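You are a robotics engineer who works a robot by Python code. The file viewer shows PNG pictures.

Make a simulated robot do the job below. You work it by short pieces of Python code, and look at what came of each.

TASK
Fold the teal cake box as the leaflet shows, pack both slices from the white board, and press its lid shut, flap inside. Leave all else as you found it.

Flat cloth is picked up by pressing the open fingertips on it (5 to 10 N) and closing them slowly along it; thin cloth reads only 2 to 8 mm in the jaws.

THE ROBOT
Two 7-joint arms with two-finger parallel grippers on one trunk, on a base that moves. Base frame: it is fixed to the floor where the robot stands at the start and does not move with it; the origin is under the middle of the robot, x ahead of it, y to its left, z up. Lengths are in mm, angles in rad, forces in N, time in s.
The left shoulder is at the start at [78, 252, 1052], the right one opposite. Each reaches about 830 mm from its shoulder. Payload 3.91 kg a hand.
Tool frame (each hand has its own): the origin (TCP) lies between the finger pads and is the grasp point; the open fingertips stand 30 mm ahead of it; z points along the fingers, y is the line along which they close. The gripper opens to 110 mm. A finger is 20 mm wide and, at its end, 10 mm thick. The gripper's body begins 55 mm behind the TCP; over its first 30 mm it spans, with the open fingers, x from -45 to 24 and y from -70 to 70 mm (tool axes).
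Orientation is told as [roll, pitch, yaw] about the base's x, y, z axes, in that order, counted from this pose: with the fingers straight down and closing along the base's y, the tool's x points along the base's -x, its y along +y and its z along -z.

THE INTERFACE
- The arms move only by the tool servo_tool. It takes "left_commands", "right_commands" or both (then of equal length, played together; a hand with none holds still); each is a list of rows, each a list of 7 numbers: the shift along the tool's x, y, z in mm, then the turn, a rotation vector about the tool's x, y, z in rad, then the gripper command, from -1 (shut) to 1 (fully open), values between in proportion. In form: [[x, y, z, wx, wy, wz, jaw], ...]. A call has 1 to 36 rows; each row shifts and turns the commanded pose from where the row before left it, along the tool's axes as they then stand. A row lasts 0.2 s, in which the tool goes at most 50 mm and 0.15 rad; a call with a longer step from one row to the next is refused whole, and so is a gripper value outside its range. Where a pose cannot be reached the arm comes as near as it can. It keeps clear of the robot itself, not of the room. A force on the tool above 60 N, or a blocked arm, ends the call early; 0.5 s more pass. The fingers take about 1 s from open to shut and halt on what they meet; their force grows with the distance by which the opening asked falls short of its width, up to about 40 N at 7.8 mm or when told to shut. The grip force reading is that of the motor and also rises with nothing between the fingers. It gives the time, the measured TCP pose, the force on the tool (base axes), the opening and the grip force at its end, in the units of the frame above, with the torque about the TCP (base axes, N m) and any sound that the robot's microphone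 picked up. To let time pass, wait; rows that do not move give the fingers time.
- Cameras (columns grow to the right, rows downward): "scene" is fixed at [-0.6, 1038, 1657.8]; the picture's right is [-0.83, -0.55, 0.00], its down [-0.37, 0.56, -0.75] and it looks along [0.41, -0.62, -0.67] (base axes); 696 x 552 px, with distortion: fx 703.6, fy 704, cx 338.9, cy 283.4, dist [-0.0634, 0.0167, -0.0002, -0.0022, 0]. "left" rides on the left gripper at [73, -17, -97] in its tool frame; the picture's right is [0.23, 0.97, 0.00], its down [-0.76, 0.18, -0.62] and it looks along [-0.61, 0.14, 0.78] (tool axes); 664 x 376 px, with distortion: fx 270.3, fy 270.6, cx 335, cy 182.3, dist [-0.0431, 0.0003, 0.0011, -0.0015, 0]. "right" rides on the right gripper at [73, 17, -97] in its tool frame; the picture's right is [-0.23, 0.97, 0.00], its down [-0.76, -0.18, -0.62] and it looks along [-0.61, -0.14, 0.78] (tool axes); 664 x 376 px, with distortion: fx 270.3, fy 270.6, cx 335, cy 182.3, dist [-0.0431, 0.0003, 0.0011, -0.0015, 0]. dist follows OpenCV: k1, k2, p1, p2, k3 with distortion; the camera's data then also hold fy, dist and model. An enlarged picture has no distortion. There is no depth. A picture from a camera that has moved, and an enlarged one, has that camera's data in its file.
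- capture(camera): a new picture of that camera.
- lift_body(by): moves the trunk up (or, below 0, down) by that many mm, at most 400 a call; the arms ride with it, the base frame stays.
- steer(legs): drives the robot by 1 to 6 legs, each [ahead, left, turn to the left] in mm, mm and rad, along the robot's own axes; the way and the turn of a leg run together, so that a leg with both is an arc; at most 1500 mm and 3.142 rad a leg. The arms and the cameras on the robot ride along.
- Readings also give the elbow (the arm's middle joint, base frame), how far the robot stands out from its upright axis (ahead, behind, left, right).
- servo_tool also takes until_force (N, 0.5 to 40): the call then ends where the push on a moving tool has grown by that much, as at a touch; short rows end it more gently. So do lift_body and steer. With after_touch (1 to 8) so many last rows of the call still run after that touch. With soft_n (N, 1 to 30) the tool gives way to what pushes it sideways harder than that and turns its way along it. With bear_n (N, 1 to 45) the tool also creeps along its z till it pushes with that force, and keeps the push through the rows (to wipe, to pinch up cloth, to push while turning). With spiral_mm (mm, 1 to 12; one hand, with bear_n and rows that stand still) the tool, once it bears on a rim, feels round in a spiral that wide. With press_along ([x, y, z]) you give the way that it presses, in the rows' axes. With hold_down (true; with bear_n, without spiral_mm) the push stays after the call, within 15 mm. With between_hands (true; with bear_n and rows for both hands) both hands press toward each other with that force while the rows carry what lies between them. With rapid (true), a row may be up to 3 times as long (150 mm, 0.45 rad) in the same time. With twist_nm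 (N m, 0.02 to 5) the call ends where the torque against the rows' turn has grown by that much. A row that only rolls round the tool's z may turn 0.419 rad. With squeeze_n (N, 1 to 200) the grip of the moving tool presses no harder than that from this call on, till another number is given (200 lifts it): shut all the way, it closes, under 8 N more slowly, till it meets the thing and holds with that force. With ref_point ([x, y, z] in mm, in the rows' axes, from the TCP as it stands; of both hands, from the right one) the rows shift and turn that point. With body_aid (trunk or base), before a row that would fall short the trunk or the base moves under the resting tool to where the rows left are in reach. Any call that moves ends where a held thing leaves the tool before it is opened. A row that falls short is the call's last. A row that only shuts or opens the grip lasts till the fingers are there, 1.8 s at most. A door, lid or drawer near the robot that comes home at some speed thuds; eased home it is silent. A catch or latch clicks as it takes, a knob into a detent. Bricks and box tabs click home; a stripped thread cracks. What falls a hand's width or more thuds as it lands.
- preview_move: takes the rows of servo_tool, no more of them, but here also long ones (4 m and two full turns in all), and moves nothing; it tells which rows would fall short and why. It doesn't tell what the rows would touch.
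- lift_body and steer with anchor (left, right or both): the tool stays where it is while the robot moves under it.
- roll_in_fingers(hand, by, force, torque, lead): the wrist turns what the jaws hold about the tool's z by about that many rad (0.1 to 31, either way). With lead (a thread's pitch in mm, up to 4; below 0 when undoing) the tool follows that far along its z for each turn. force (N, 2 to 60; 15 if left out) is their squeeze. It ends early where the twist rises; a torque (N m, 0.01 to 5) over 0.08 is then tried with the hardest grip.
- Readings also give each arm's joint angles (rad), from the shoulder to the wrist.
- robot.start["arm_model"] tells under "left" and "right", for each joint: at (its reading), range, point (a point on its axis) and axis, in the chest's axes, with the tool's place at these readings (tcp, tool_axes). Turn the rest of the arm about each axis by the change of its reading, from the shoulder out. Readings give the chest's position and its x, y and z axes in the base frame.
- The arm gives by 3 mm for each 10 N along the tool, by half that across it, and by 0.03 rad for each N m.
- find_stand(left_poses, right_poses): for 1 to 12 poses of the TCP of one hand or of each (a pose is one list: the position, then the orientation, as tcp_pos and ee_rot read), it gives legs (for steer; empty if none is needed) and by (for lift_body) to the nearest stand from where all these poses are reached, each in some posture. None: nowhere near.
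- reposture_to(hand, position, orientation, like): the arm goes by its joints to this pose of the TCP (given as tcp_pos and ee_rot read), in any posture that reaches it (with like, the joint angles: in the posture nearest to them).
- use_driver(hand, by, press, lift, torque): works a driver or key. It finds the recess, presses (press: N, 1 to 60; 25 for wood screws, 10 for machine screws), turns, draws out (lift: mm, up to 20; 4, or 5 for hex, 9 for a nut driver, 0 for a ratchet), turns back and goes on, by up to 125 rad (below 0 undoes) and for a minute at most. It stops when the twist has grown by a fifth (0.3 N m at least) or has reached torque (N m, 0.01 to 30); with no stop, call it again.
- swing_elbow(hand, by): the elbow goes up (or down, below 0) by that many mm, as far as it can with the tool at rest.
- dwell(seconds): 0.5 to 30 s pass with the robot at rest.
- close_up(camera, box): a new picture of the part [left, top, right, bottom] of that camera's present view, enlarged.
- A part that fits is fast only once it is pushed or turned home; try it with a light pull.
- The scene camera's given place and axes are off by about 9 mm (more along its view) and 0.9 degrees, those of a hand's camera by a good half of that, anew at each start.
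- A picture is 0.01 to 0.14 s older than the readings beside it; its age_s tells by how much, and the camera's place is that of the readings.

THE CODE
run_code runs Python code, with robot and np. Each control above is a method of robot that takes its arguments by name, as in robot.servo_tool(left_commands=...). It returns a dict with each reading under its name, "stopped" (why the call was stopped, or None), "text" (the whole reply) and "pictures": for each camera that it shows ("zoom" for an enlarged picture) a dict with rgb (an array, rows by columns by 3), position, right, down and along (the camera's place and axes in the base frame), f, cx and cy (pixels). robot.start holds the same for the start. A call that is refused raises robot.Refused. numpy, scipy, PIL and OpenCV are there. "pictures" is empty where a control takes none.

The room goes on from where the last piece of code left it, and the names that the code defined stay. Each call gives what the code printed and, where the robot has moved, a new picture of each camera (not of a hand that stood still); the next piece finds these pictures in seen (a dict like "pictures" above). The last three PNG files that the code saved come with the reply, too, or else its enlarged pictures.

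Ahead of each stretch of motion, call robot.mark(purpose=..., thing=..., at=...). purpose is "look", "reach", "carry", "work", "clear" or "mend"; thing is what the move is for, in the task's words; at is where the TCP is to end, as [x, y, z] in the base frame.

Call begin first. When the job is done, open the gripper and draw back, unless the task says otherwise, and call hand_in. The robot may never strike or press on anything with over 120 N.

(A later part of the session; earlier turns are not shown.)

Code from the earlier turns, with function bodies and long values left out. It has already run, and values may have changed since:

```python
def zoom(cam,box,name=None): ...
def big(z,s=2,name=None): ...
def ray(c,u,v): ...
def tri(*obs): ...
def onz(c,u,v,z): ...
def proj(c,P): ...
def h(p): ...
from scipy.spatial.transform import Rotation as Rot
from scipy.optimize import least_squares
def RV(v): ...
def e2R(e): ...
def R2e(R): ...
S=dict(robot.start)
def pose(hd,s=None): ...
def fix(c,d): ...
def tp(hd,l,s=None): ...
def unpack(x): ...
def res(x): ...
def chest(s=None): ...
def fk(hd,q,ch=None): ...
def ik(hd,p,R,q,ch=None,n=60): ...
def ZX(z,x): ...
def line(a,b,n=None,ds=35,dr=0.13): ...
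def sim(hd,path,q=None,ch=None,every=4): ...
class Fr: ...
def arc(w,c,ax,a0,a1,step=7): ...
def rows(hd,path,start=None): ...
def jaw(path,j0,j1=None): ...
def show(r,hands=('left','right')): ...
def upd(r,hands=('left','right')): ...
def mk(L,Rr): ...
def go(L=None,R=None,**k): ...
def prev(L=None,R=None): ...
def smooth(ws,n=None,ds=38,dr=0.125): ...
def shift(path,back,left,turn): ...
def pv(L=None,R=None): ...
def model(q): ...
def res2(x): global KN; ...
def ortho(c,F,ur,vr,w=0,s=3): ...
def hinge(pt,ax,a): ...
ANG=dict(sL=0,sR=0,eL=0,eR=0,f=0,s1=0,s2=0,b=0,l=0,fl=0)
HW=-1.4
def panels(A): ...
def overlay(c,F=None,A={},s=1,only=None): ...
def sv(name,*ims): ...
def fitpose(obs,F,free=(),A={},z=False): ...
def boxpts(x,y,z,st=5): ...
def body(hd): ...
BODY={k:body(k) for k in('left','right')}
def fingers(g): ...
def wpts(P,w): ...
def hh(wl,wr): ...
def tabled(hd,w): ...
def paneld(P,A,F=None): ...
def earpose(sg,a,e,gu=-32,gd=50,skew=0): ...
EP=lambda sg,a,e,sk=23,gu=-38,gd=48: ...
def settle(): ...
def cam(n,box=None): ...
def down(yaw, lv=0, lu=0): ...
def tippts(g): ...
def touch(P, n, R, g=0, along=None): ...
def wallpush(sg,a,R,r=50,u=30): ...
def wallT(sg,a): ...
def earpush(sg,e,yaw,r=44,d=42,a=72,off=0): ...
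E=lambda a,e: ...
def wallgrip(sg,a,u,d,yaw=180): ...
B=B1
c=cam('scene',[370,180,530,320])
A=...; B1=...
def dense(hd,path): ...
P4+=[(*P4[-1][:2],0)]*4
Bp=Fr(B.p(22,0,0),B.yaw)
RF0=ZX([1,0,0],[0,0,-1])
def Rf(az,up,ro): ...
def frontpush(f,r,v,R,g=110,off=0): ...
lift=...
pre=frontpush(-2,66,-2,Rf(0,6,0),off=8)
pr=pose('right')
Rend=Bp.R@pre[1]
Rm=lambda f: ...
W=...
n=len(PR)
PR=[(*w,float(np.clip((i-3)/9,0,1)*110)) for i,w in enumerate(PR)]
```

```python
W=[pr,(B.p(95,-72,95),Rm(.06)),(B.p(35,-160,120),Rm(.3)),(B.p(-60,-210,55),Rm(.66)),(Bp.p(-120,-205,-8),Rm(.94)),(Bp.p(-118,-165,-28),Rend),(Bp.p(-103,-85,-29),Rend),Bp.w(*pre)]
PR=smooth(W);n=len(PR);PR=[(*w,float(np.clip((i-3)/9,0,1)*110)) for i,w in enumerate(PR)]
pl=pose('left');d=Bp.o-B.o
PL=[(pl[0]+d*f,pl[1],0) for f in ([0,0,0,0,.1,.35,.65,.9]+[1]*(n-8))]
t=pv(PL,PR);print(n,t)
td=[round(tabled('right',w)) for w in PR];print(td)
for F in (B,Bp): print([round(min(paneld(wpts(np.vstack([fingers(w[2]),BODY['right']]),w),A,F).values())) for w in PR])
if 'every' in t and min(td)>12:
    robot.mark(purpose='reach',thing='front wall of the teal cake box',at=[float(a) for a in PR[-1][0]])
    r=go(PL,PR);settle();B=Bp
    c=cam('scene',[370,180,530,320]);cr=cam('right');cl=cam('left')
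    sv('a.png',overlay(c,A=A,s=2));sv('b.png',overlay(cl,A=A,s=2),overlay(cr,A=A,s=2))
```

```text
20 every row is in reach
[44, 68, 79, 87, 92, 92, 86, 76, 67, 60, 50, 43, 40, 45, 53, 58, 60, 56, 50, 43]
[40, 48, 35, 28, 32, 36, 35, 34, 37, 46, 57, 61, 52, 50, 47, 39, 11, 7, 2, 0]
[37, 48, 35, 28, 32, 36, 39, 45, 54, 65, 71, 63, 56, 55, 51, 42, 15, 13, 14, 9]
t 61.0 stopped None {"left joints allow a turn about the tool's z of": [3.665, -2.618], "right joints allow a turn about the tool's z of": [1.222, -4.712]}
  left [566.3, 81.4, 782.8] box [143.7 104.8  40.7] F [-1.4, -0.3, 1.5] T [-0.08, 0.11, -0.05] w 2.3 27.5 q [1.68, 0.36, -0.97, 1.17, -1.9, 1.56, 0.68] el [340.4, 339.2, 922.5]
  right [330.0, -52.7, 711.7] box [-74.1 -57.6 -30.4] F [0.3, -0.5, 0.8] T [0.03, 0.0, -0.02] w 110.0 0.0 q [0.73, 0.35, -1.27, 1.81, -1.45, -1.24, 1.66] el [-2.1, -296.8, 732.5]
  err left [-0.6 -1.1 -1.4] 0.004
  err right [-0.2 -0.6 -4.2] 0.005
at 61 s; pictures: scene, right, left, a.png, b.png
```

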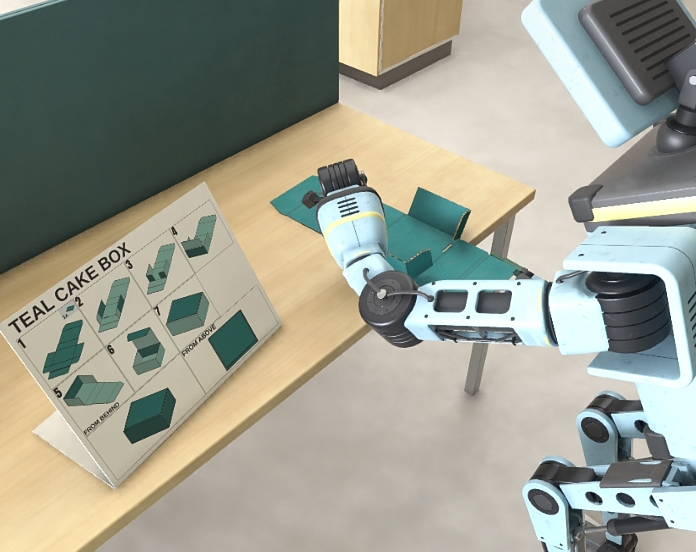

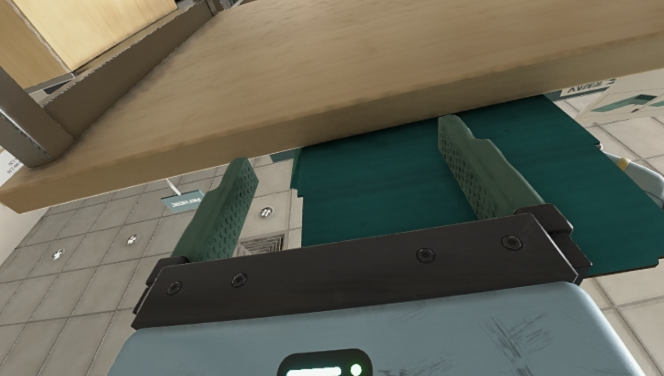

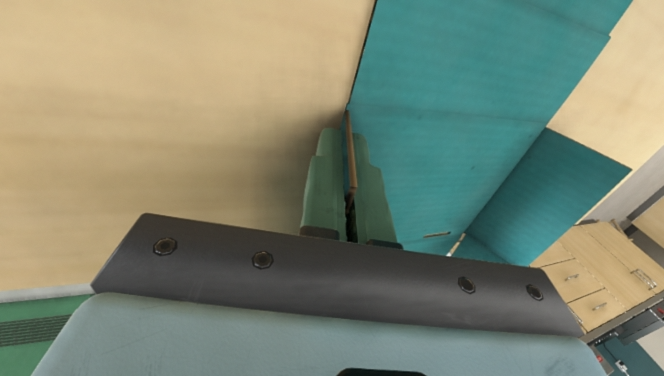

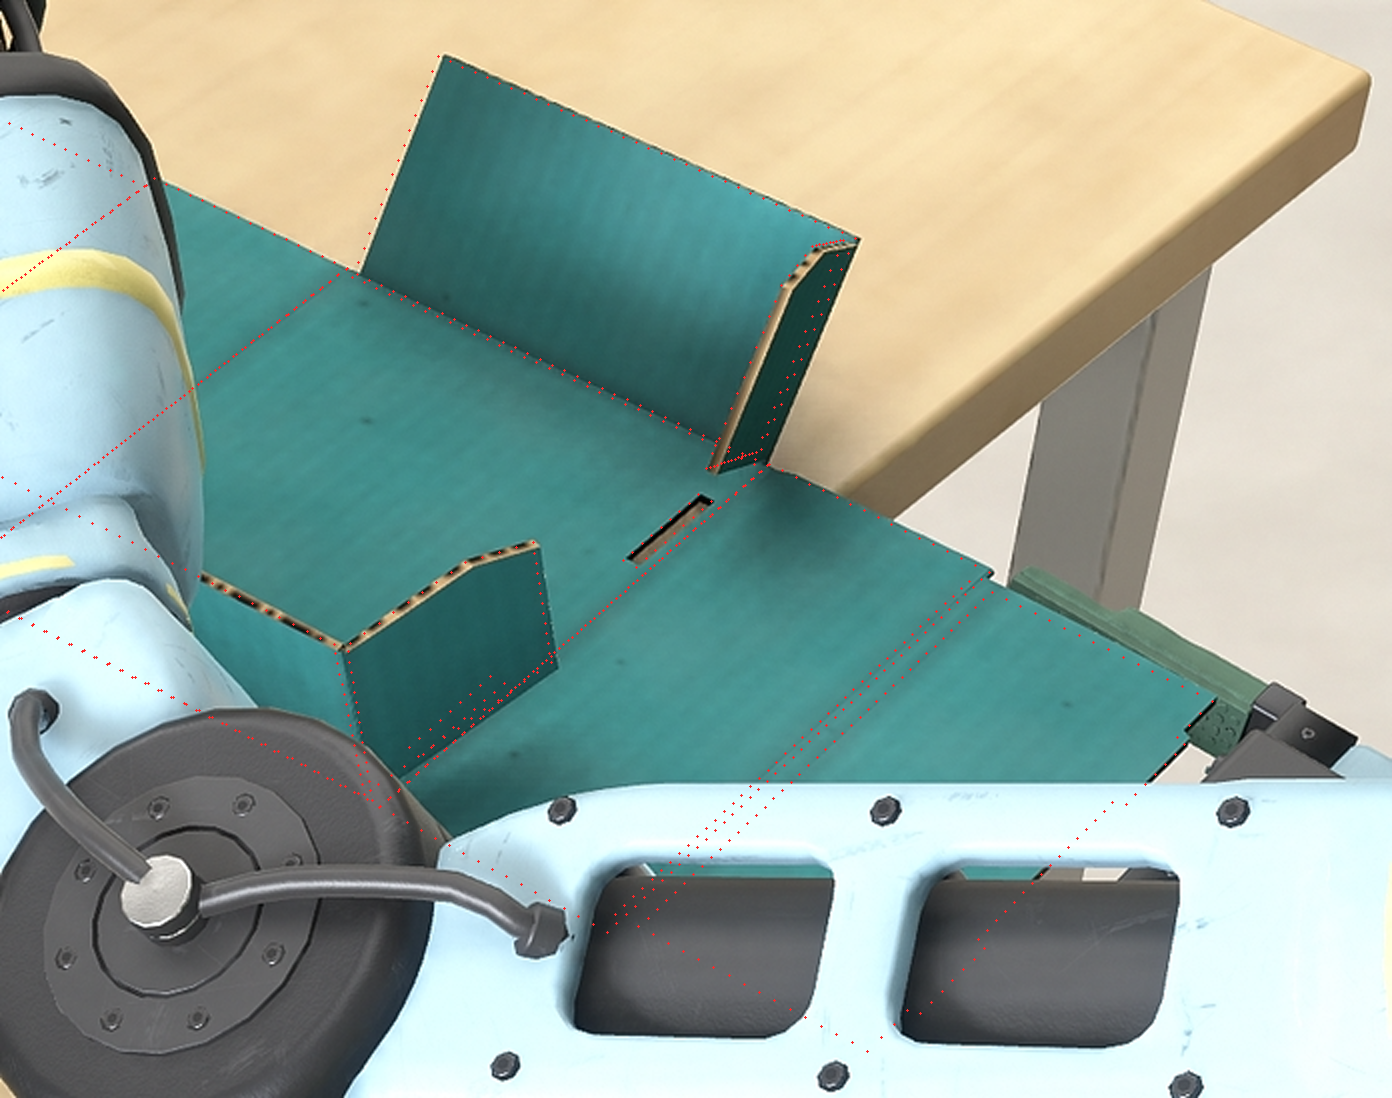

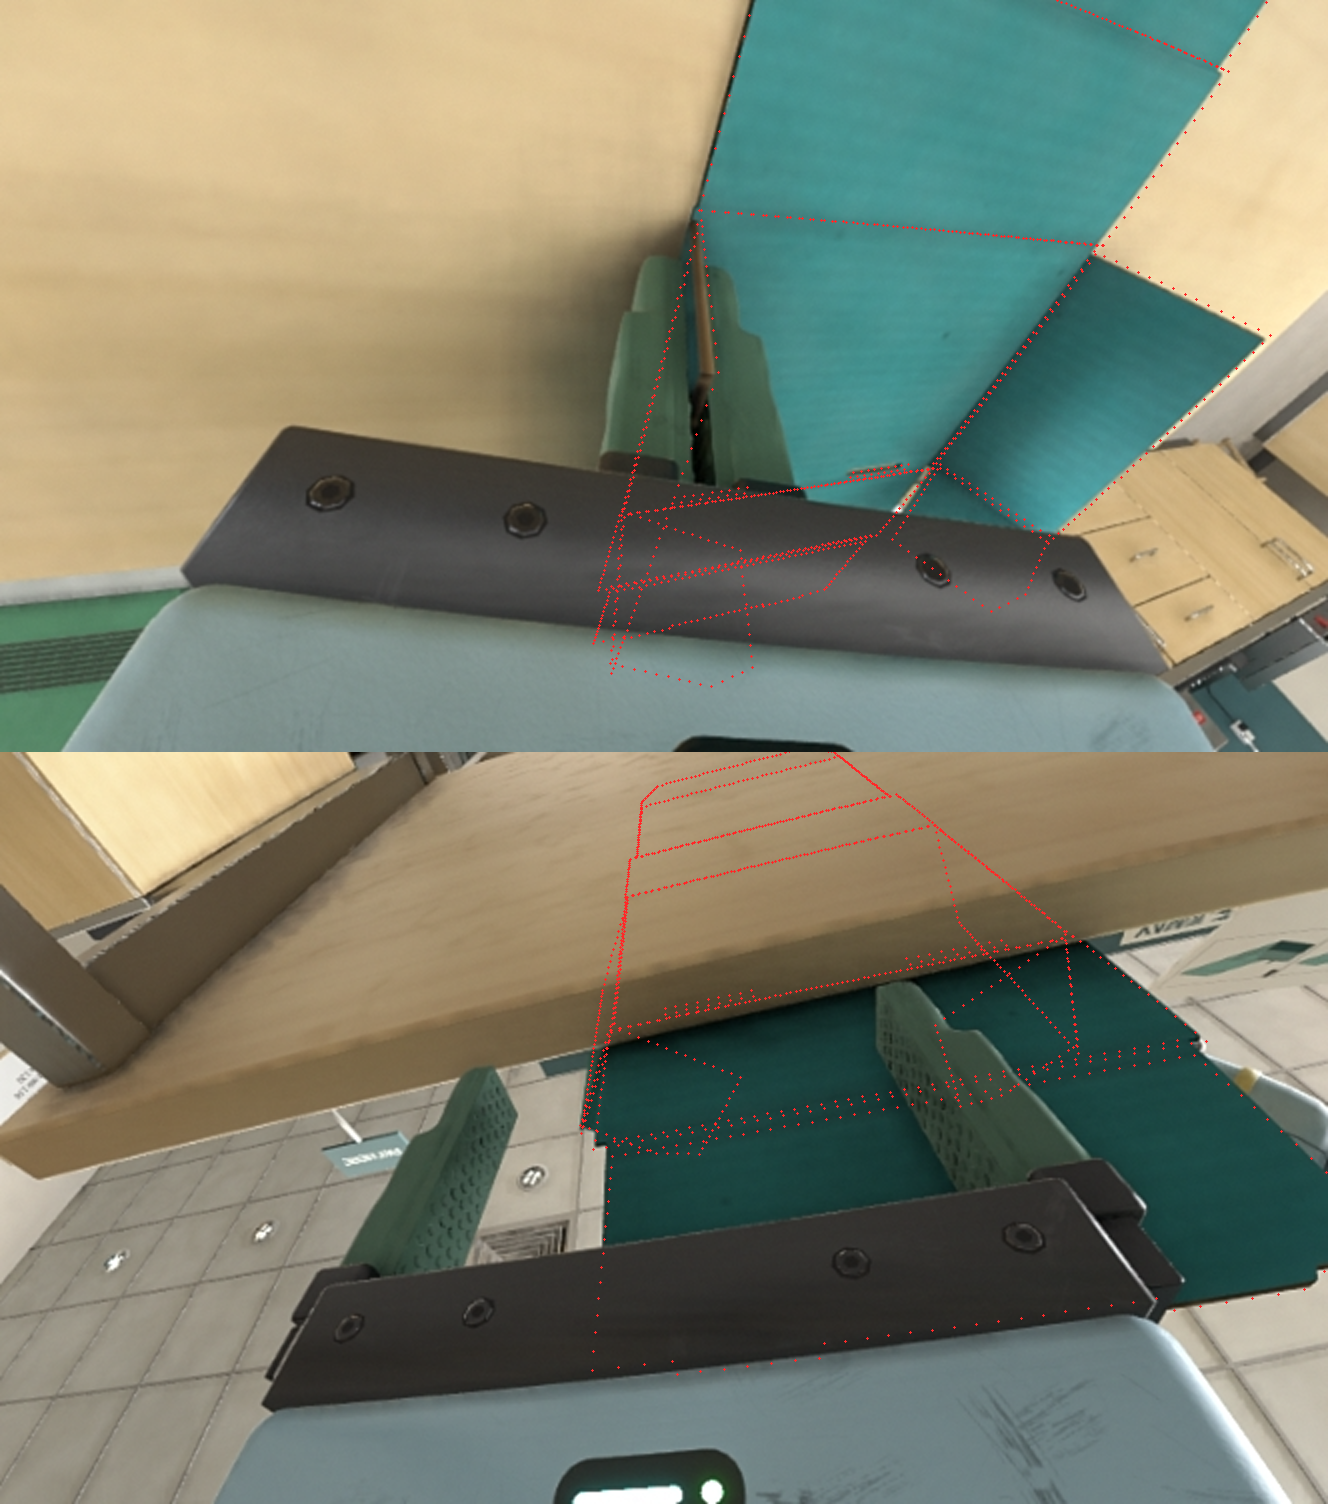

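```python
B=Fr(B.p(-0.8,0,0),B.yaw)
lift=[frontpush(f,rr,v,Rf(*o)) for f,rr,v,o in((-3,65,-2,(0,6,0)),(4,65,-2,(0,6,0)),(13,64,-3,(1,6,0)),(24,63,-4,(2,5,1)),(36,63,-6,(4,4,3)),(48,62,-8,(5,3,5)),(59,62,-10,(7,2,8)),(69,62,-12,(8,2,11)),(77,62,-13,(9,1,14)),(83,62,-14,(10,0,16)),(87,62,-14,(10,0,17)))]
PR=jaw([B.w(*w) for w in lift],110);PR+=[PR[-1]]*3
print([round(tabled('right',w)) for w in PR])
robot.mark(purpose='work',thing='front wall of the teal cake box',at=[float(a) for a in PR[-1][0]])
r=go(R=PR);settle();A.update(f=87,eR=88,eL=88)
c=cam('scene',[370,160,530,300]);cr=cam('right');cl=cam('left')
sv('a.png',overlay(c,A=A,s=2));sv('b.png',overlay(cl,A=A,s=2),overlay(cr,A=A,s=2))
```

```text
[43, 43, 39, 33, 25, 20, 18, 17, 12, 10, 8, 8, 8, 8]
t 63.9 stopped None {'left_mean force': [1.75, -0.77, 2.78], 'right_mean force': [-2.14, 1.31, -1.88], "right joints allow a turn about the tool's z of": [2.094, -5.76]}
  left [568.3, 81.4, 784.5] box [124.5 105.1  42.4] F [3.2, 0.2, 3.5] T [-0.1, 0.23, 0.41] w 2.5 28.4 q [1.68, 0.36, -0.96, 1.17, -1.9, 1.56, 0.7] el [340.4, 339.2, 922.5]
  right [394.2, -71.5, 778.8] box [-29.2 -68.3  36.7] F [-2.1, 0.9, -1.8] T [-0.12, -0.02, 0.14] w 110.0 0.1 q [0.86, 0.45, -1.11, 2.02, -1.01, -0.97, 1.68] el [31.5, -337.8, 757.4]
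  err right [-2.2  0.1  1.9] 0.007
at 64 s; pictures: scene, right, a.png, b.png
```

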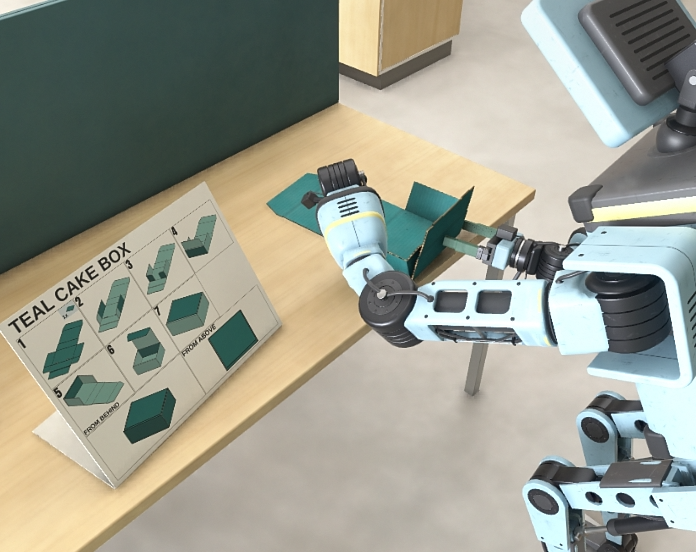

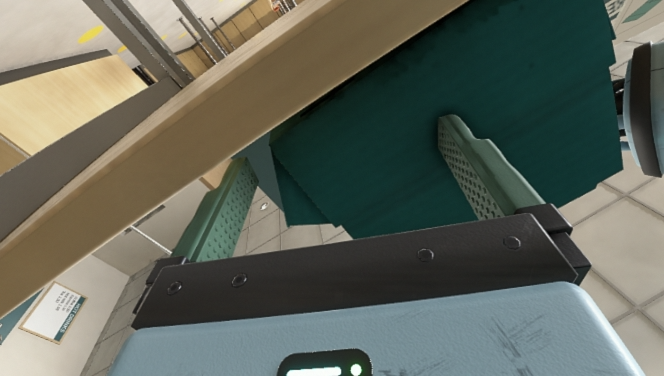

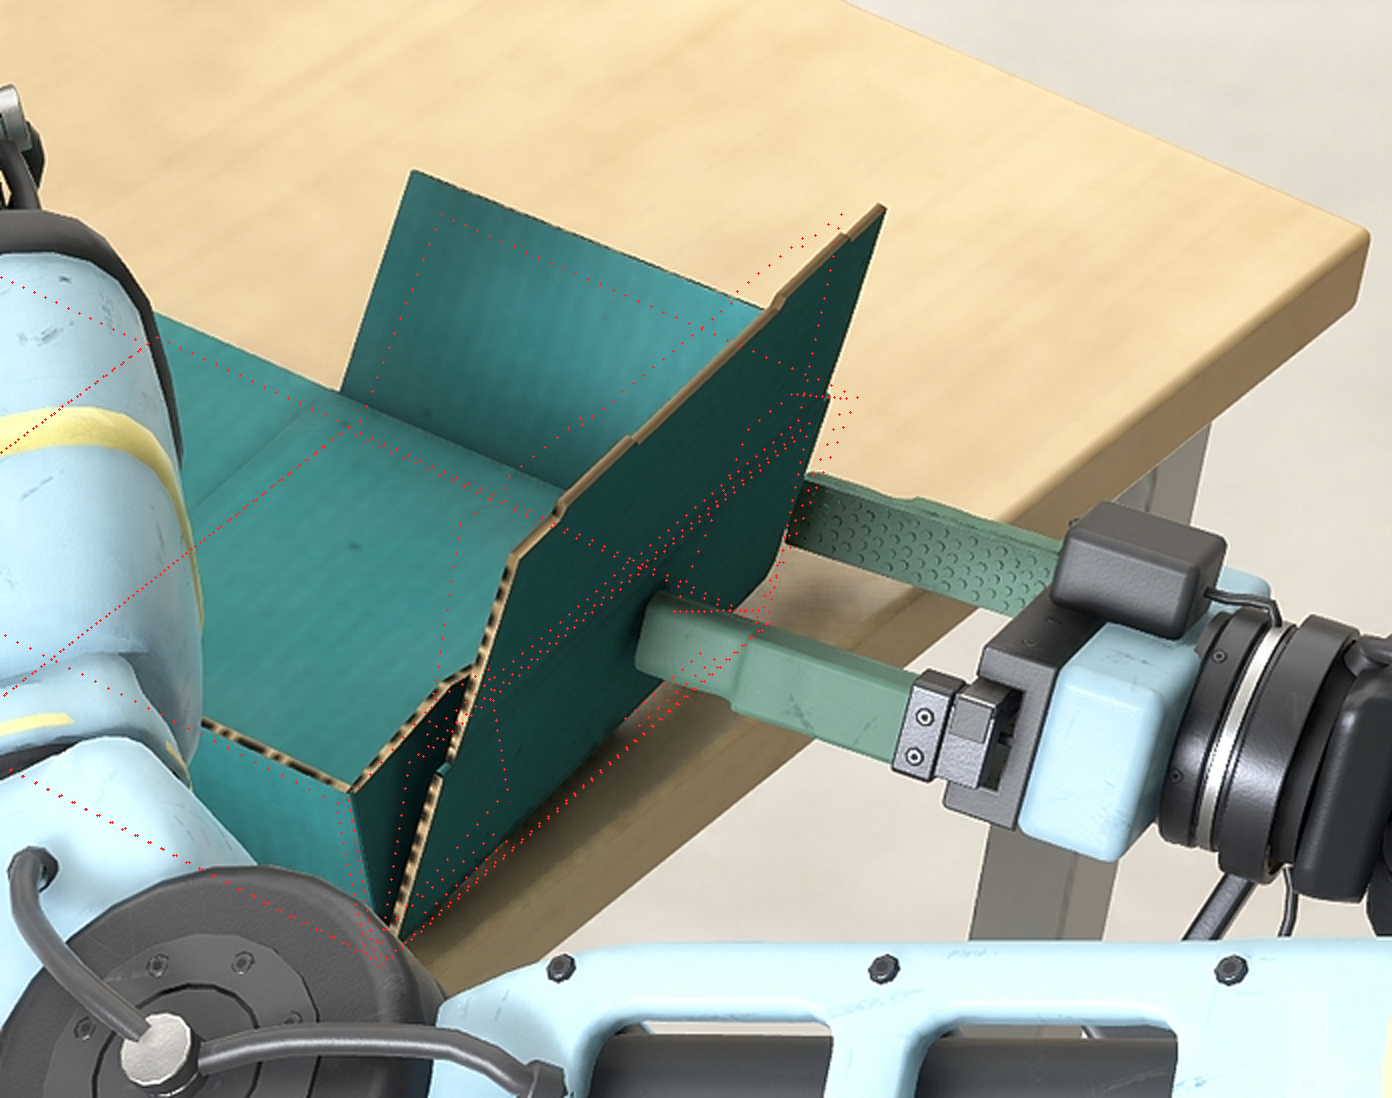

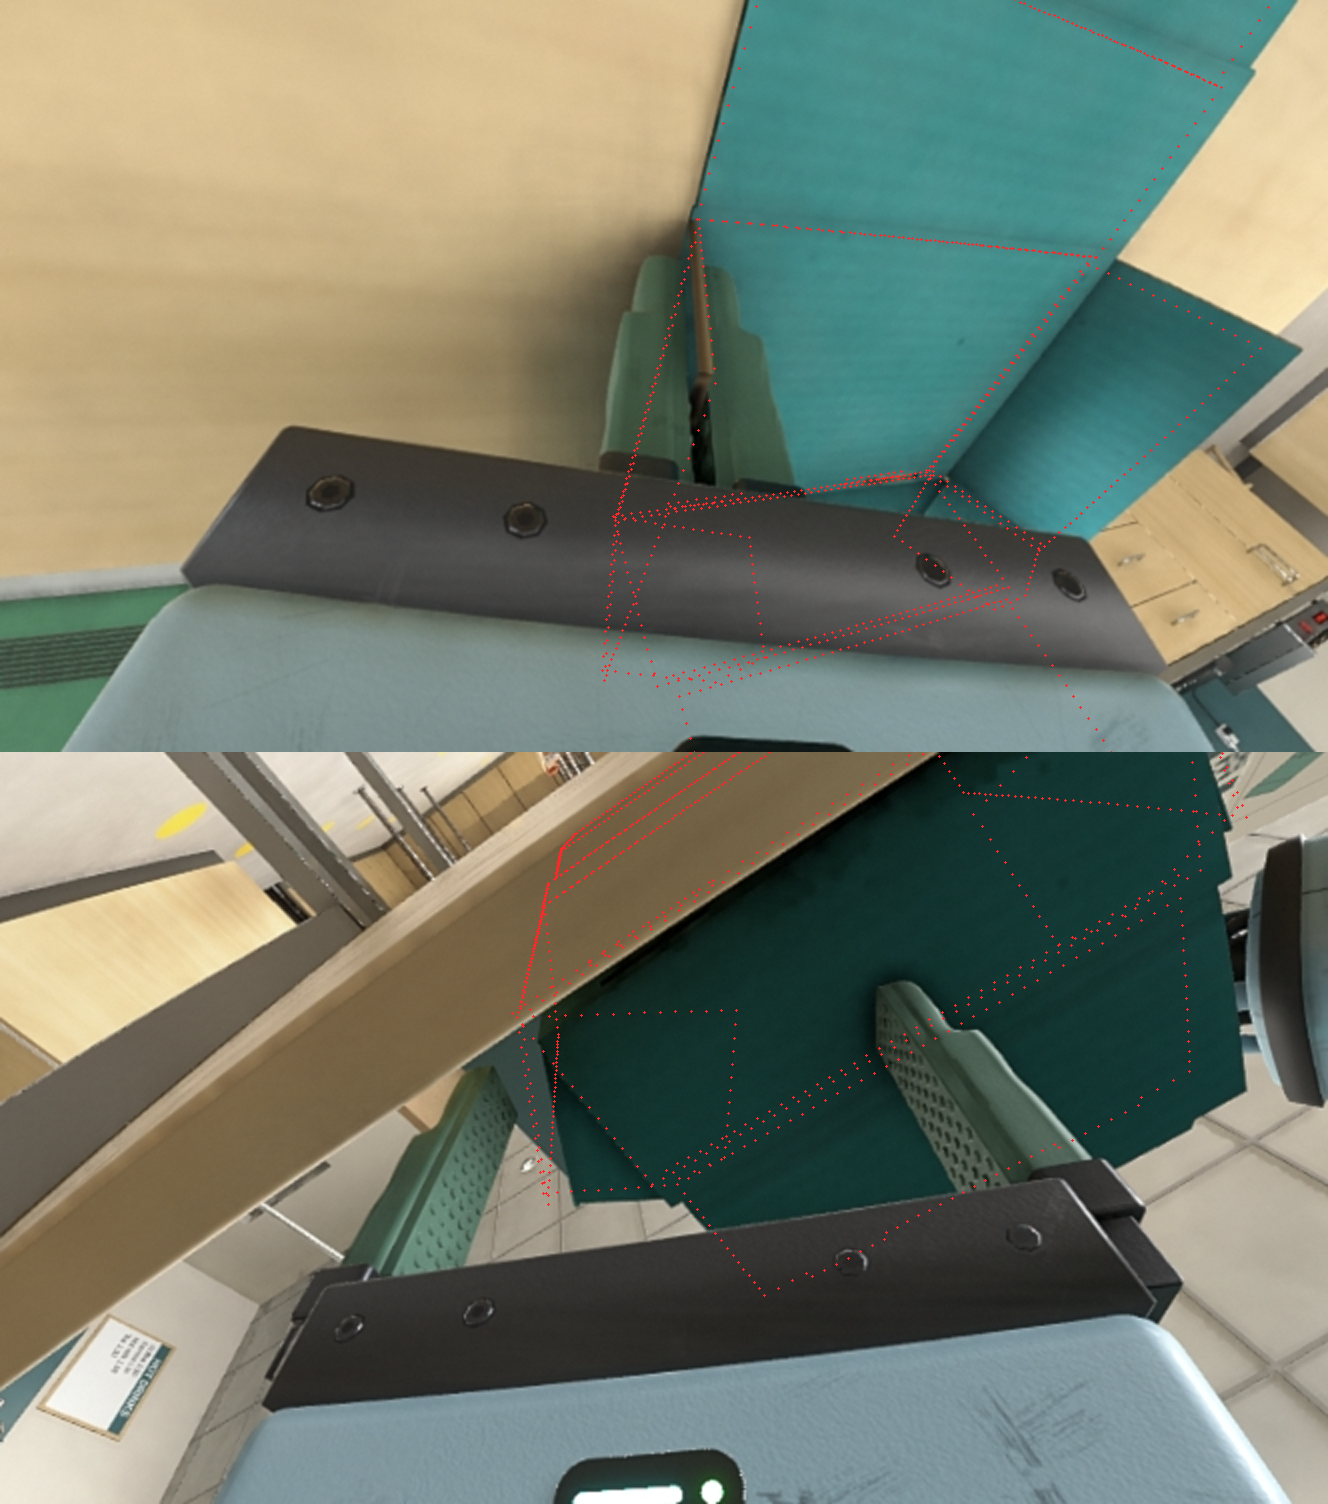

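```python
def fit6(obs,F,free=(),A={},pr=(5,.05)):
    def un(x):
        G=Fr(x[:3],x[5]);G.R=G.R@RV([x[3],x[4],0]);return G,{**A,**dict(zip(free,x[6:]))}
    def pt(P,k):
        if not isinstance(k[0],str): return np.array(k,float)
        pl=P[k[0]];p=pl[k[1]]
        if len(k)>2:
            n=np.cross(pl[1]-pl[0],pl[-1]-pl[0]);n/=np.linalg.norm(n);p0=panels({})[k[0]];s=np.sign(np.cross(p0[1]-p0[0],p0[-1]-p0[0])[2]);p=p-n*s*k[2]
        return p
    def rs(x):
        G,AA=un(x);P=panels(AA);return np.r_[np.concatenate([proj(c,G.p(pt(P,k)))[0]-uv for c,k,uv in obs]),(x[2]-742.1)/pr[0],x[3:5]/pr[1]]
    s=least_squares(rs,[*F.o,0,0,F.yaw]+[{**ANG,**A}[k] for k in free],x_scale='jac');G,AA=un(s.x)
    print('fit',G.o,'in F',F.inv(G.o),'rpy',np.degrees(s.x[3:6]),{k:round(float(v),1) for k,v in AA.items()},'res',s.fun);return G,AA
G,A1=fit6([(c,('sR',2),h((413,172))),(c,('sR',1),h((341,391))),(c,('sL',3),h((350,786))),(c,('in',10,2.7),h((887,208))),(c,('in',1,2.7),h((518,558))),(c,('f',1,2.7),h((446,774))),(c,('f',2,2.7),h((830,395))),
 (cl,('sR',2),h((1302,350))),(cl,('b',2),h((1255,71))),(cl,('sR',1),h((1114,260))),(cr,('f',1,2.7),h((1232,829-752))),(cr,('in',1,2.7),h((1246,1090-752))),(cr,('f',2,2.7),h((671,1207-752))),(cr,('sR',3,2.7),h((575,1203-752)))],B,free=('sR','sL','f'),A=A)
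print(G.inv(tp('right',[-10,55,30])),G.inv(tp('right',[-10,-55,30])),G.inv(tp('right',[10,-55,30])),G.inv(pose('left')[0]),np.degrees(Rot.from_matrix(G.R.T@pose('left')[1]@down(180).T).as_rotvec()))
sv('a.png',overlay(c,G,A1,s=2))
```

```text
fit [436.4 -13.1 747. ] in F [ 5.4 -5.1  4.9] rpy [-3.9  1.2 -6.1] {'sR': 61.7, 'eR': 88.0, 'f': 78.3, 'sL': 78.0, 'eL': 88.0} res [-2.6  1.5  0.1  4.   1.7  1.4 -1.   3.2 -3.3  6.7 -4.1  4.4 -0.4  1.9
  2.4 -0.2  1.   0.9  1.9 -0.8 -3.9 19.5  0.9 -3.8 -1.7  2.6 -1.3  3.3
  1.  -1.4  0.4]
[-14.3 -11.9  56.4] [   3.5 -113.4   17.8] [   3.  -106.4   -0.9] [120.5 106.   46. ] [-14.1  -0.8  -0.6]
at 64 s; pictures: a.png
```

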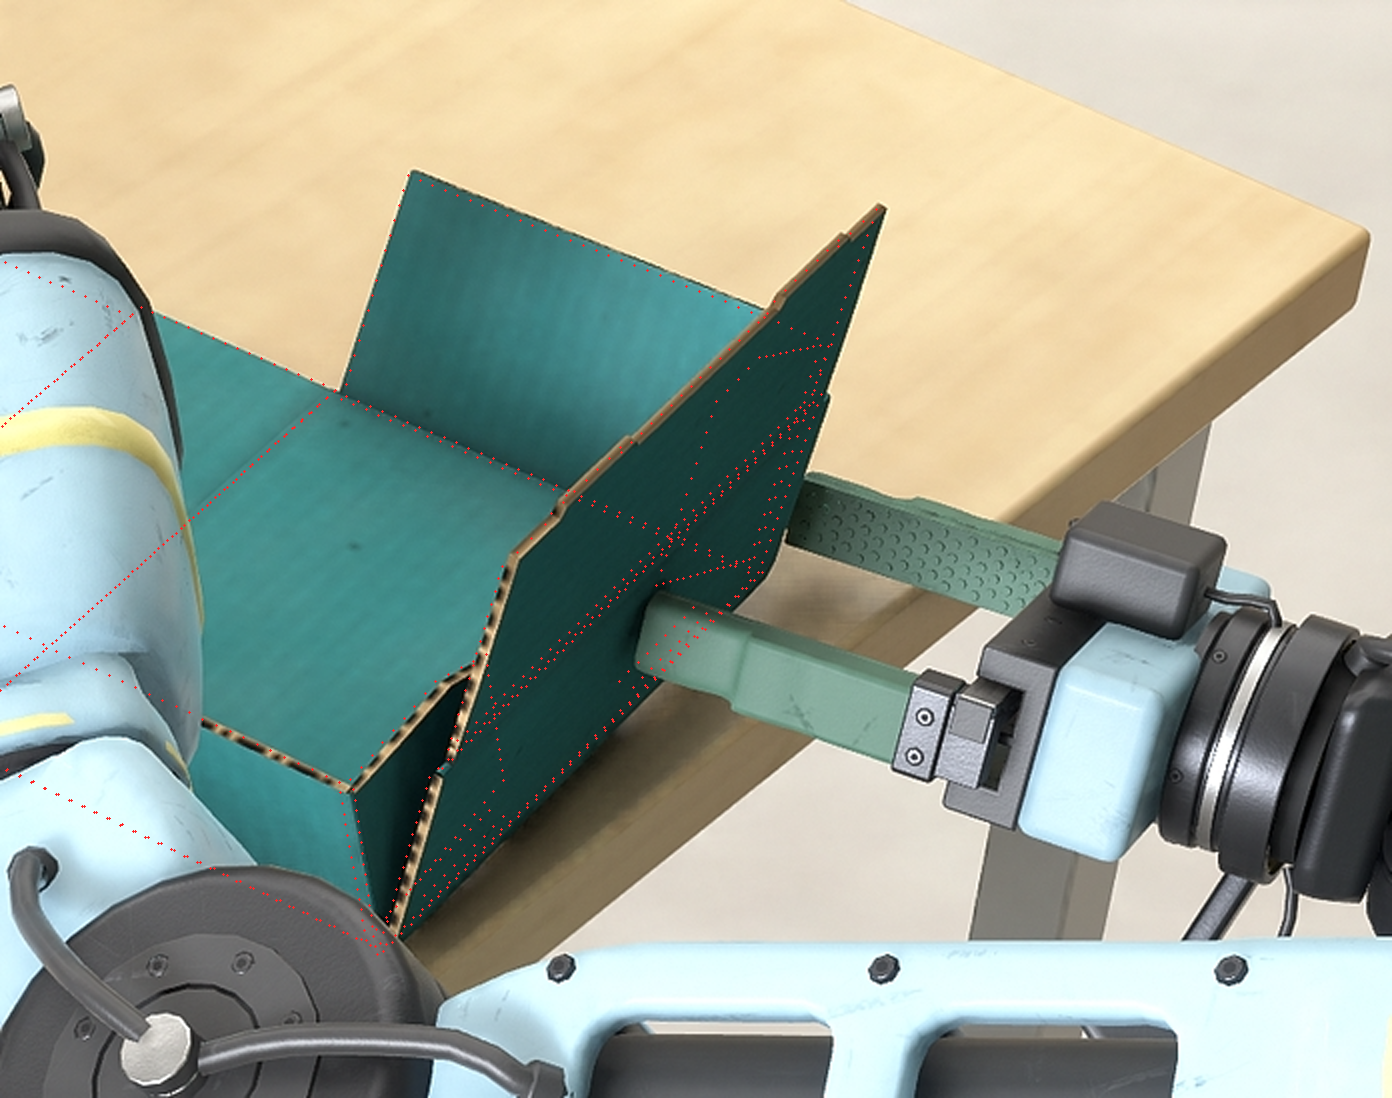

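```python
def ptk(P,k):
    if not isinstance(k[0],str): return np.array(k,float)
    pl=P[k[0]];p=pl[k[1]]
    if len(k)>2:
        n=np.cross(pl[1]-pl[0],pl[-1]-pl[0]);n/=np.linalg.norm(n);p0=PAN0[k[0]];s=np.sign(np.cross(p0[1]-p0[0],p0[-1]-p0[0])[2]);p=p-n*s*k[2]
    return p
PAN0=panels({})
def fit6(obs,F,free=(),A={},pr=(5,.05),extra=None):
    def un(x):
        G=Fr(x[:3],x[5]);G.R=G.R@RV([x[3],x[4],0]);return G,{**A,**dict(zip(free,x[6:]))}
    def rs(x):
        G,AA=un(x);P=panels(AA);return np.r_[np.concatenate([proj(c,G.p(ptk(P,k)))[0]-uv for c,k,uv in obs]),(x[2]-742.1)/pr[0],x[3:5]/pr[1],extra(G,AA) if extra else []]
    s=least_squares(rs,[*F.o,0,0,F.yaw]+[{**ANG,**A}[k] for k in free],x_scale='jac',loss='soft_l1');G,AA=un(s.x)
    print('fit',G.o,'in F',F.inv(G.o),'rpy',np.degrees(s.x[3:6]),{k:round(float(v),1) for k,v in AA.items()},'res',s.fun);return G,AA
def gripL(G,AA): return (G.inv(pose('left')[0])-(wallT(1,AA['sL'])@np.array([121.2,91.8+44.3,HW,1]))[:3])*2
G,A1=fit6([(c,('sR',2),h((413,172))),(c,('sR',1),h((341,391))),(c,('sL',3),h((350,786))),(c,('in',10,2.7),h((887,208))),(c,('in',1,2.7),h((518,558))),(c,('f',1,2.7),h((446,774))),(c,('f',2,2.7),h((830,395))),
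 (cl,('sR',2),h((1302,350))),(cl,('b',2),h((1255,71))),(cl,('sR',1),h((1114,260))),(cr,('f',1,2.7),h((1232,877-752))),(cr,('in',1,2.7),h((1246,1090-752))),(cr,('f',2,2.7),h((671,1207-752))),(cr,('sR',3,2.7),h((575,1203-752)))],B,free=('sR','sL','f'),A=A,extra=gripL)
print(G.inv(tp('right',[-10,55,30])),G.inv(tp('right',[-10,-55,30])),G.inv(tp('right',[10,-55,30])),G.inv(pose('left')[0]))
print([B.inv(G.p(u,v,0)) for u,v in((0,91.8),(137,91.8),(0,-91.8),(137,-91.8))],B.inv(tp('right',[-10,55,30])))
```

```text
fit [435.9 -11.1 749.4] in F [ 4.6 -3.2  7.3] rpy [-2.9  1.2 -5.8] {'sR': 61.2, 'eR': 88.0, 'f': 78.5, 'sL': 75.5, 'eL': 88.0} res [-3.1  1.9 -1.8  4.8 -0.1  0.9 -0.1  0.6 -0.6  0.1 -2.7 -0.4 -0.5  1.
  2.   0.3  0.2  1.   0.9  0.1 -1.   1.9  1.   1.7 -0.1  3.2 -0.9  3.5
  1.5 -1.   0.4  1.2  3.   0.4]
[-13.5 -12.7  54. ] [   3.8 -114.8   17.1] [   3.3 -108.1   -1.7] [121.8 104.4  41.7]
[array([ 2.4, 88.5,  2.6]), array([139.4,  91.6,  -0.2]), array([  6.8, -94.9,  12.1]), array([143.8, -91.7,   9.3])] [ -7.5 -13.4  62.2]
at 64 s; pictures: none, as the robot has not moved
```

```python
Bn=B;B=Fr(B.p(4.3,-3,0),np.radians(-5.9))
def two(PB,PA,edge=10,pitch=0):
    PB=np.array(PB,float);PA=np.array(PA,float);y=PB-PA;g=np.linalg.norm(y);y/=g
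    z=np.cross(y,[0,0,1.]);z/=np.linalg.norm(z);z=RV(y*np.radians(pitch))@z;R=np.stack([np.cross(y,z),y,z],1)
    return (*B.w((PA+PB)/2-R@np.array([edge,0,30]),R),g)
print(B.inv(tp('right',[-10,55,30])),B.inv(tp('right',[-10,-55,30])))
PR=[two(b,a,-10) for b,a in (((-12,-11,59),(6,-115,31)),((-12,-12,56),(9,-117,35)),((-12,-12.5,54),(13,-114,40)),((-12,-12.5,54),(16,-109,46)),((-12,-12.5,54),(19,-103,51)),((-12,-12.5,54),(20,-98,54)),((-12,-12.5,54),(20,-94.5,55)))]
PR=[(w[0],w[1],min(110,w[2])) for w in PR];PR+=[PR[-1]]*3
print([round(w[2]) for w in PR],[round(tabled('right',w)) for w in PR])
PL=jaw(arc(pose('left'),B.p(120,91.8,HW),B.R[:,0],0,16.5,step=3),0)
print(pv(PL,PR),len(dense('right',PR)))
robot.mark(purpose='work',thing='side walls of the teal cake box',at=[float(a) for a in PR[-1][0]])
r=go(PL,dense('right',PR),squeeze_n=200);settle();A.update(f=79,sL=88,sR=88)
c=cam('scene',[370,160,530,300]);cr=cam('right');cl=cam('left')
sv('a.png',overlay(c,A=A,s=2));sv('b.png',overlay(cl,A=A,s=2),overlay(cr,A=A,s=2))
```

```text
[-12.1 -10.1  62.2] [   4.8 -114.    30.3]
[109, 109, 105, 101, 96, 91, 88, 88, 88, 88] [11, 16, 22, 28, 31, 31, 32, 32, 32, 32]
every row is in reach 10
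t 66.0 stopped None {'left_mean force': [3.08, 1.38, 1.05], 'right_mean force': [-2.87, -1.85, -0.35], "left joints allow a turn about the tool's z of": [3.84, -2.443], "right joints allow a turn about the tool's z of": [3.491, -5.411]}
  left [565.8, 70.1, 784.6] box [121.2  94.   42.5] F [2.9, 0.5, 1.0] T [-0.01, 0.09, 0.12] w 2.4 27.5 q [1.78, 0.24, -1.12, 1.09, -2.04, 1.69, 0.78] el [353.0, 296.5, 949.4]
  right [403.9, -73.6, 784.5] box [-25.1 -65.6  42.4] F [-2.3, -1.7, -0.4] T [-0.02, -0.01, 0.05] w 88.0 0.2 q [0.99, 0.59, -1.18, 2.05, -0.9, -0.8, 1.47] el [56.3, -381.0, 790.3]
  err left [-1.5  0.4 -1. ] 0.014
  err right [-1.3 -1.  -2.1] 0.006
at 66 s; pictures: scene, right, left, a.png, b.png
```

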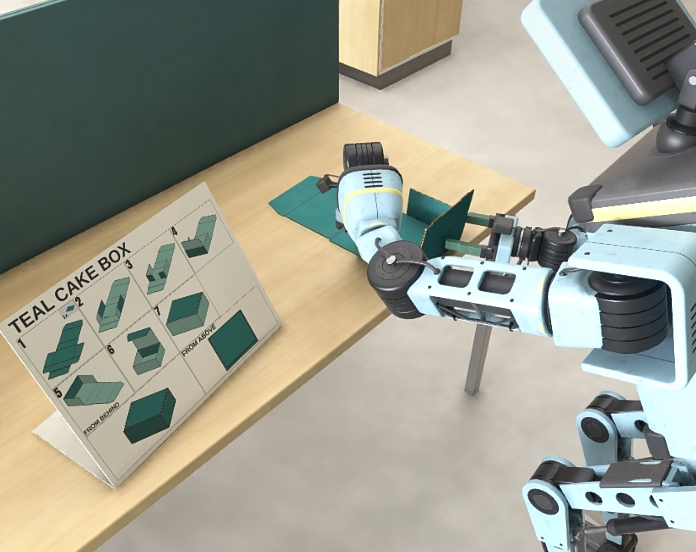

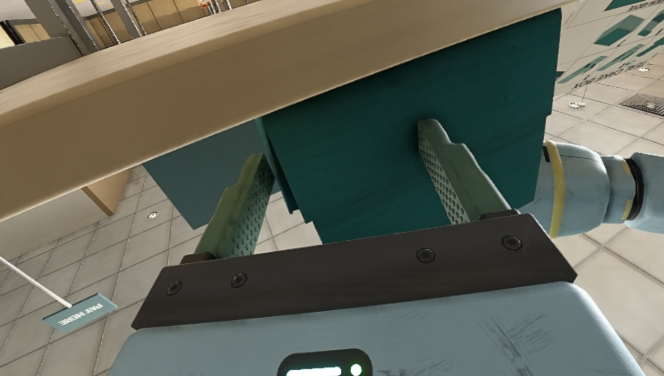

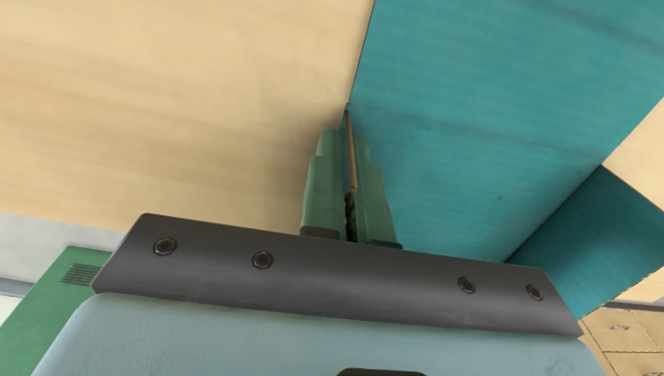

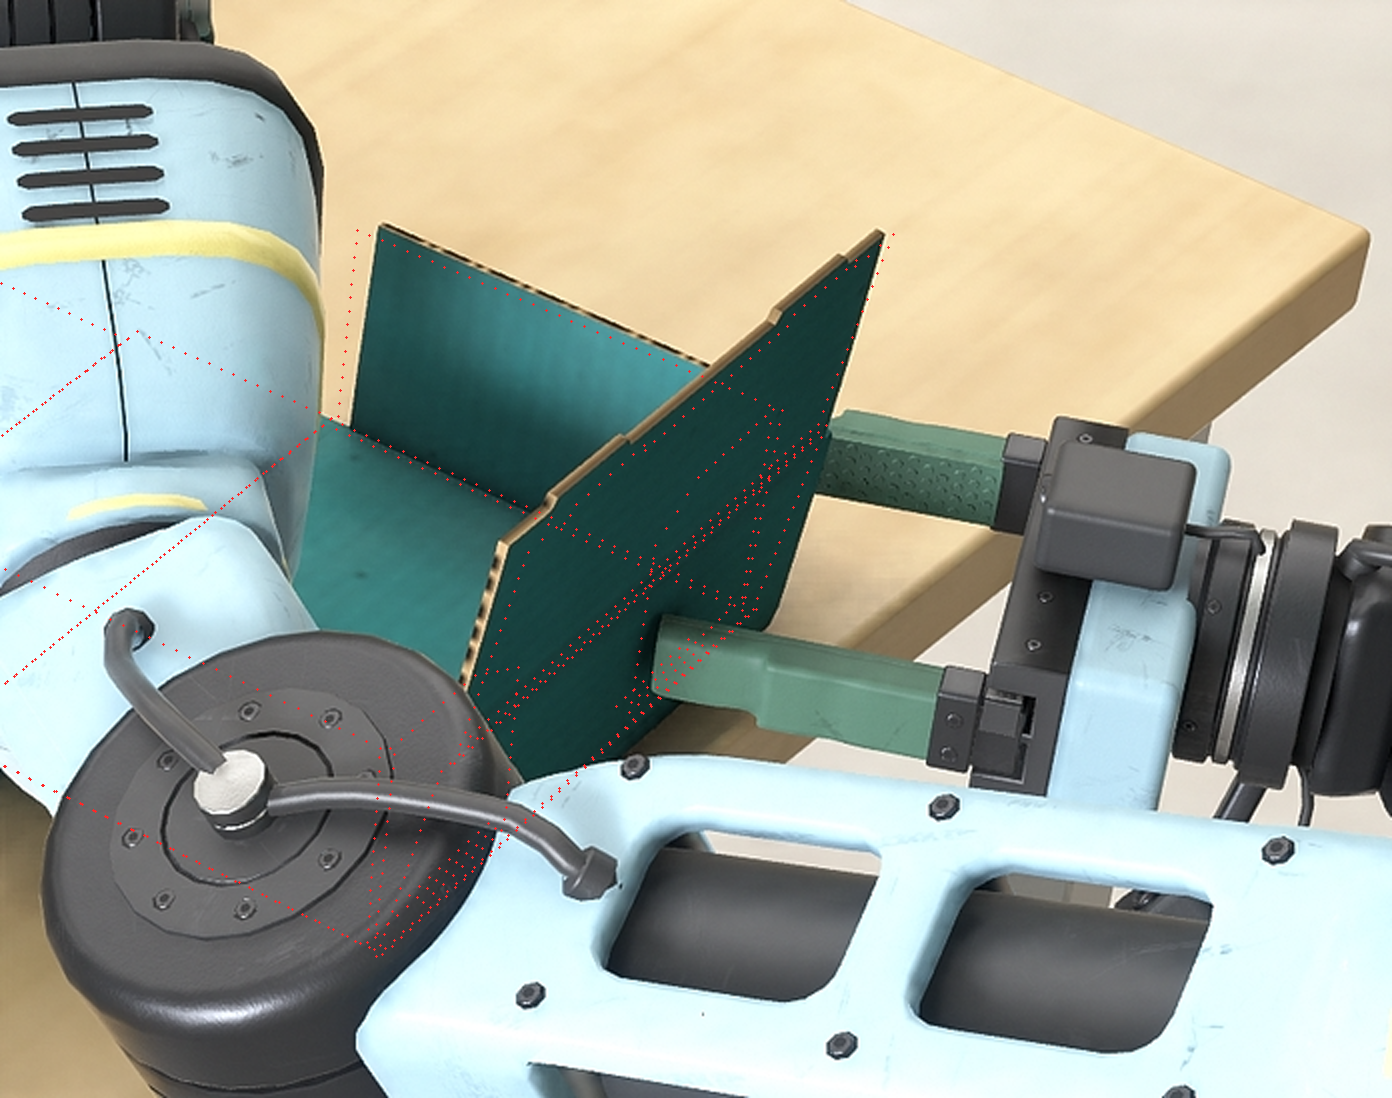

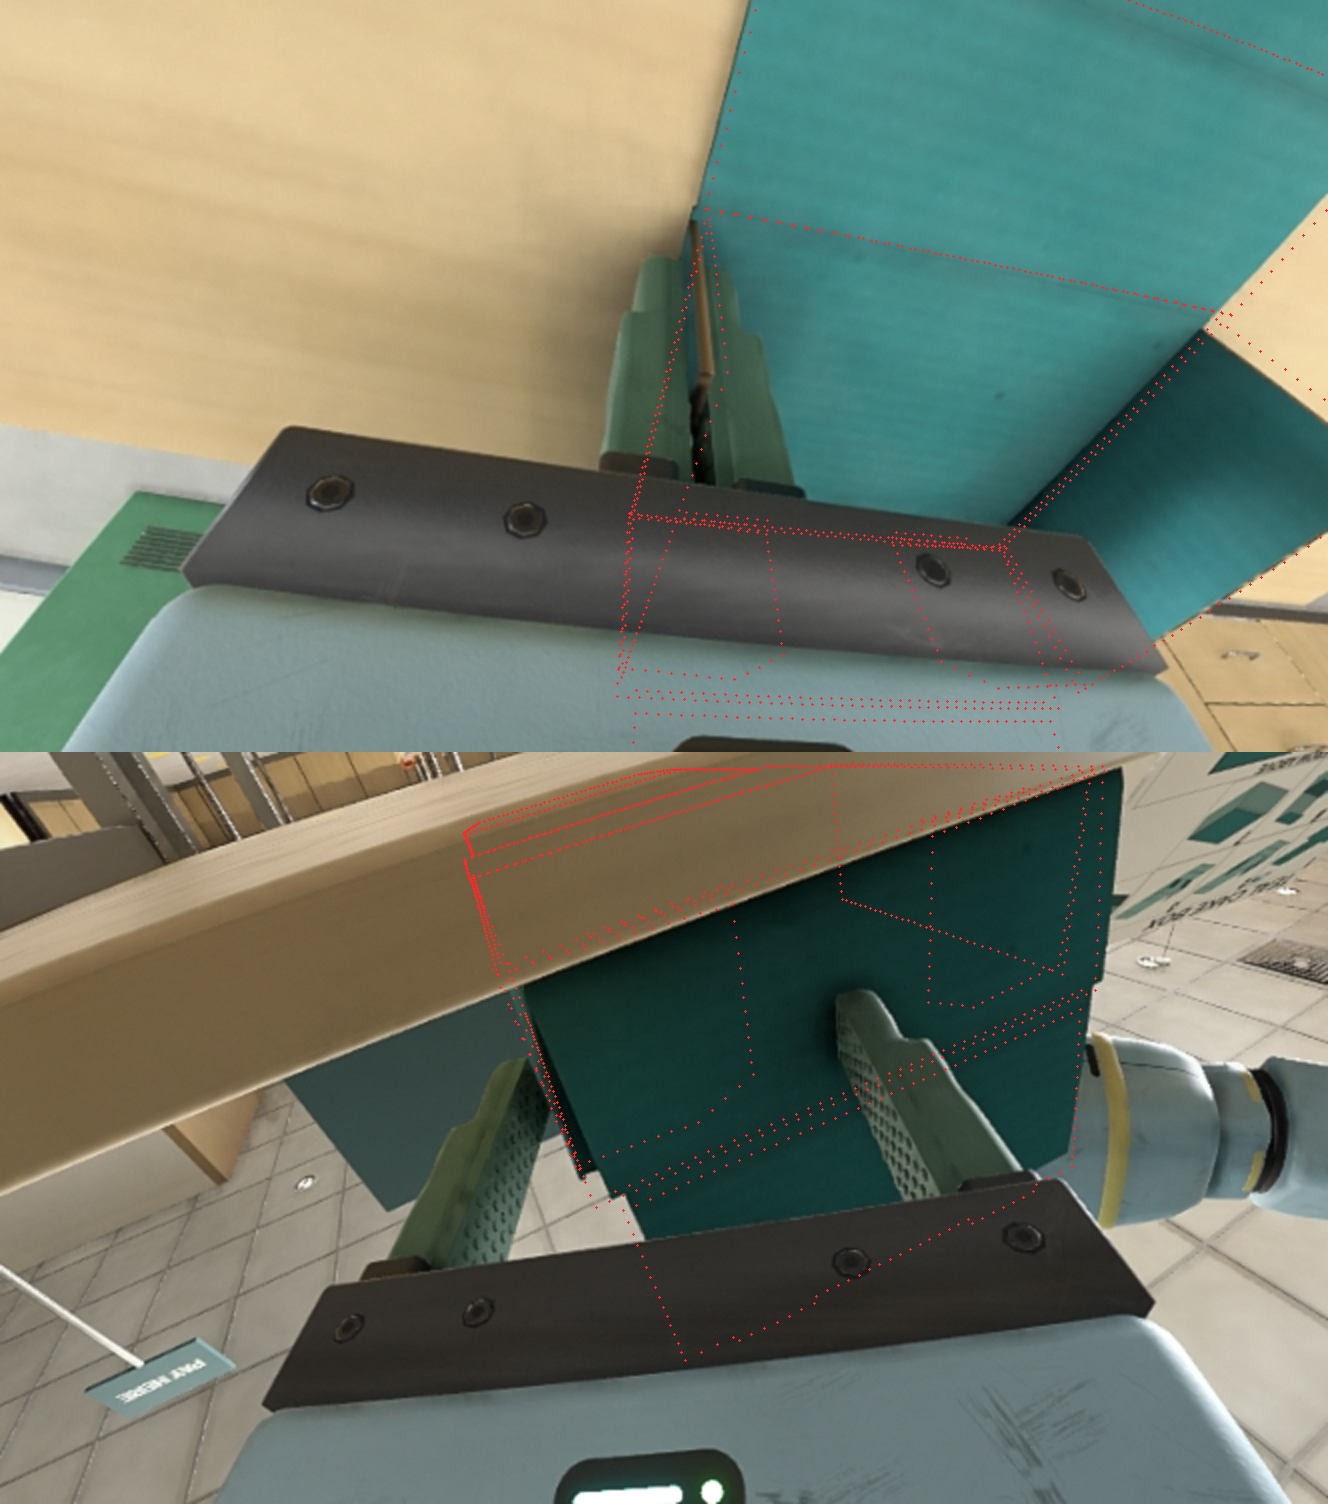

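```python
G,A1=fit6([(c,('sR',2),h((378,226))),(c,('sR',1),h((350,431))),(c,('in',10,2.7),h((885,233))),(c,('in',1,2.7),h((506,547))),
 (cl,('sR',1),h((1201,327))),(cr,('f',1,2.7),h((1102,980-752))),(cr,('in',1,2.7),h((1068,1153-752))),(cr,('f',2,2.7),h((613,1200-752))),(cr,('sR',3,2.7),h((579,1179-752))),(cr,('sR',2,2.7),h((388,1211-752)))],B,free=('sR','sL','f'),A=A,extra=gripL)
def Rpts(G):
    g=S['right_gripper_width']/2;print('B top',G.inv(tp('right',[-10,g,30])),'B bot',G.inv(tp('right',[10,g,30])),'A top',G.inv(tp('right',[-10,-g,30])),'A bot',G.inv(tp('right',[10,-g,30])))
Rpts(G)
print(np.degrees(Rot.from_matrix(G.R.T@pose('left')[1]@down(180).T).as_rotvec()))
```

```text
fit [434.1  -7.3 741.8] in F [-1.8  3.5 -0.3] rpy [ 0.  -0.3 -7.4] {'sR': 85.0, 'eR': 88.0, 'f': 82.2, 'sL': 85.3, 'eL': 88.0} res [  0.1   1.5  -0.7   1.   -0.7   3.   -2.    1.8   3.8   1.4  -1.5   2.4
   0.3   1.5  -1.1   4.3  -1.    4.1  63.3 -95.   -0.1   0.   -0.1  -0.2
  -0.   -0.4]
B top [ -9.2 -15.9  52. ] B bot [ -9.3 -16.2  32. ] A top [ 24.4 -97.2  52.9] A bot [ 24.3 -97.5  32.9]
[-1.3  0.5  0.4]
at 66 s; pictures: none, as the robot has not moved
```

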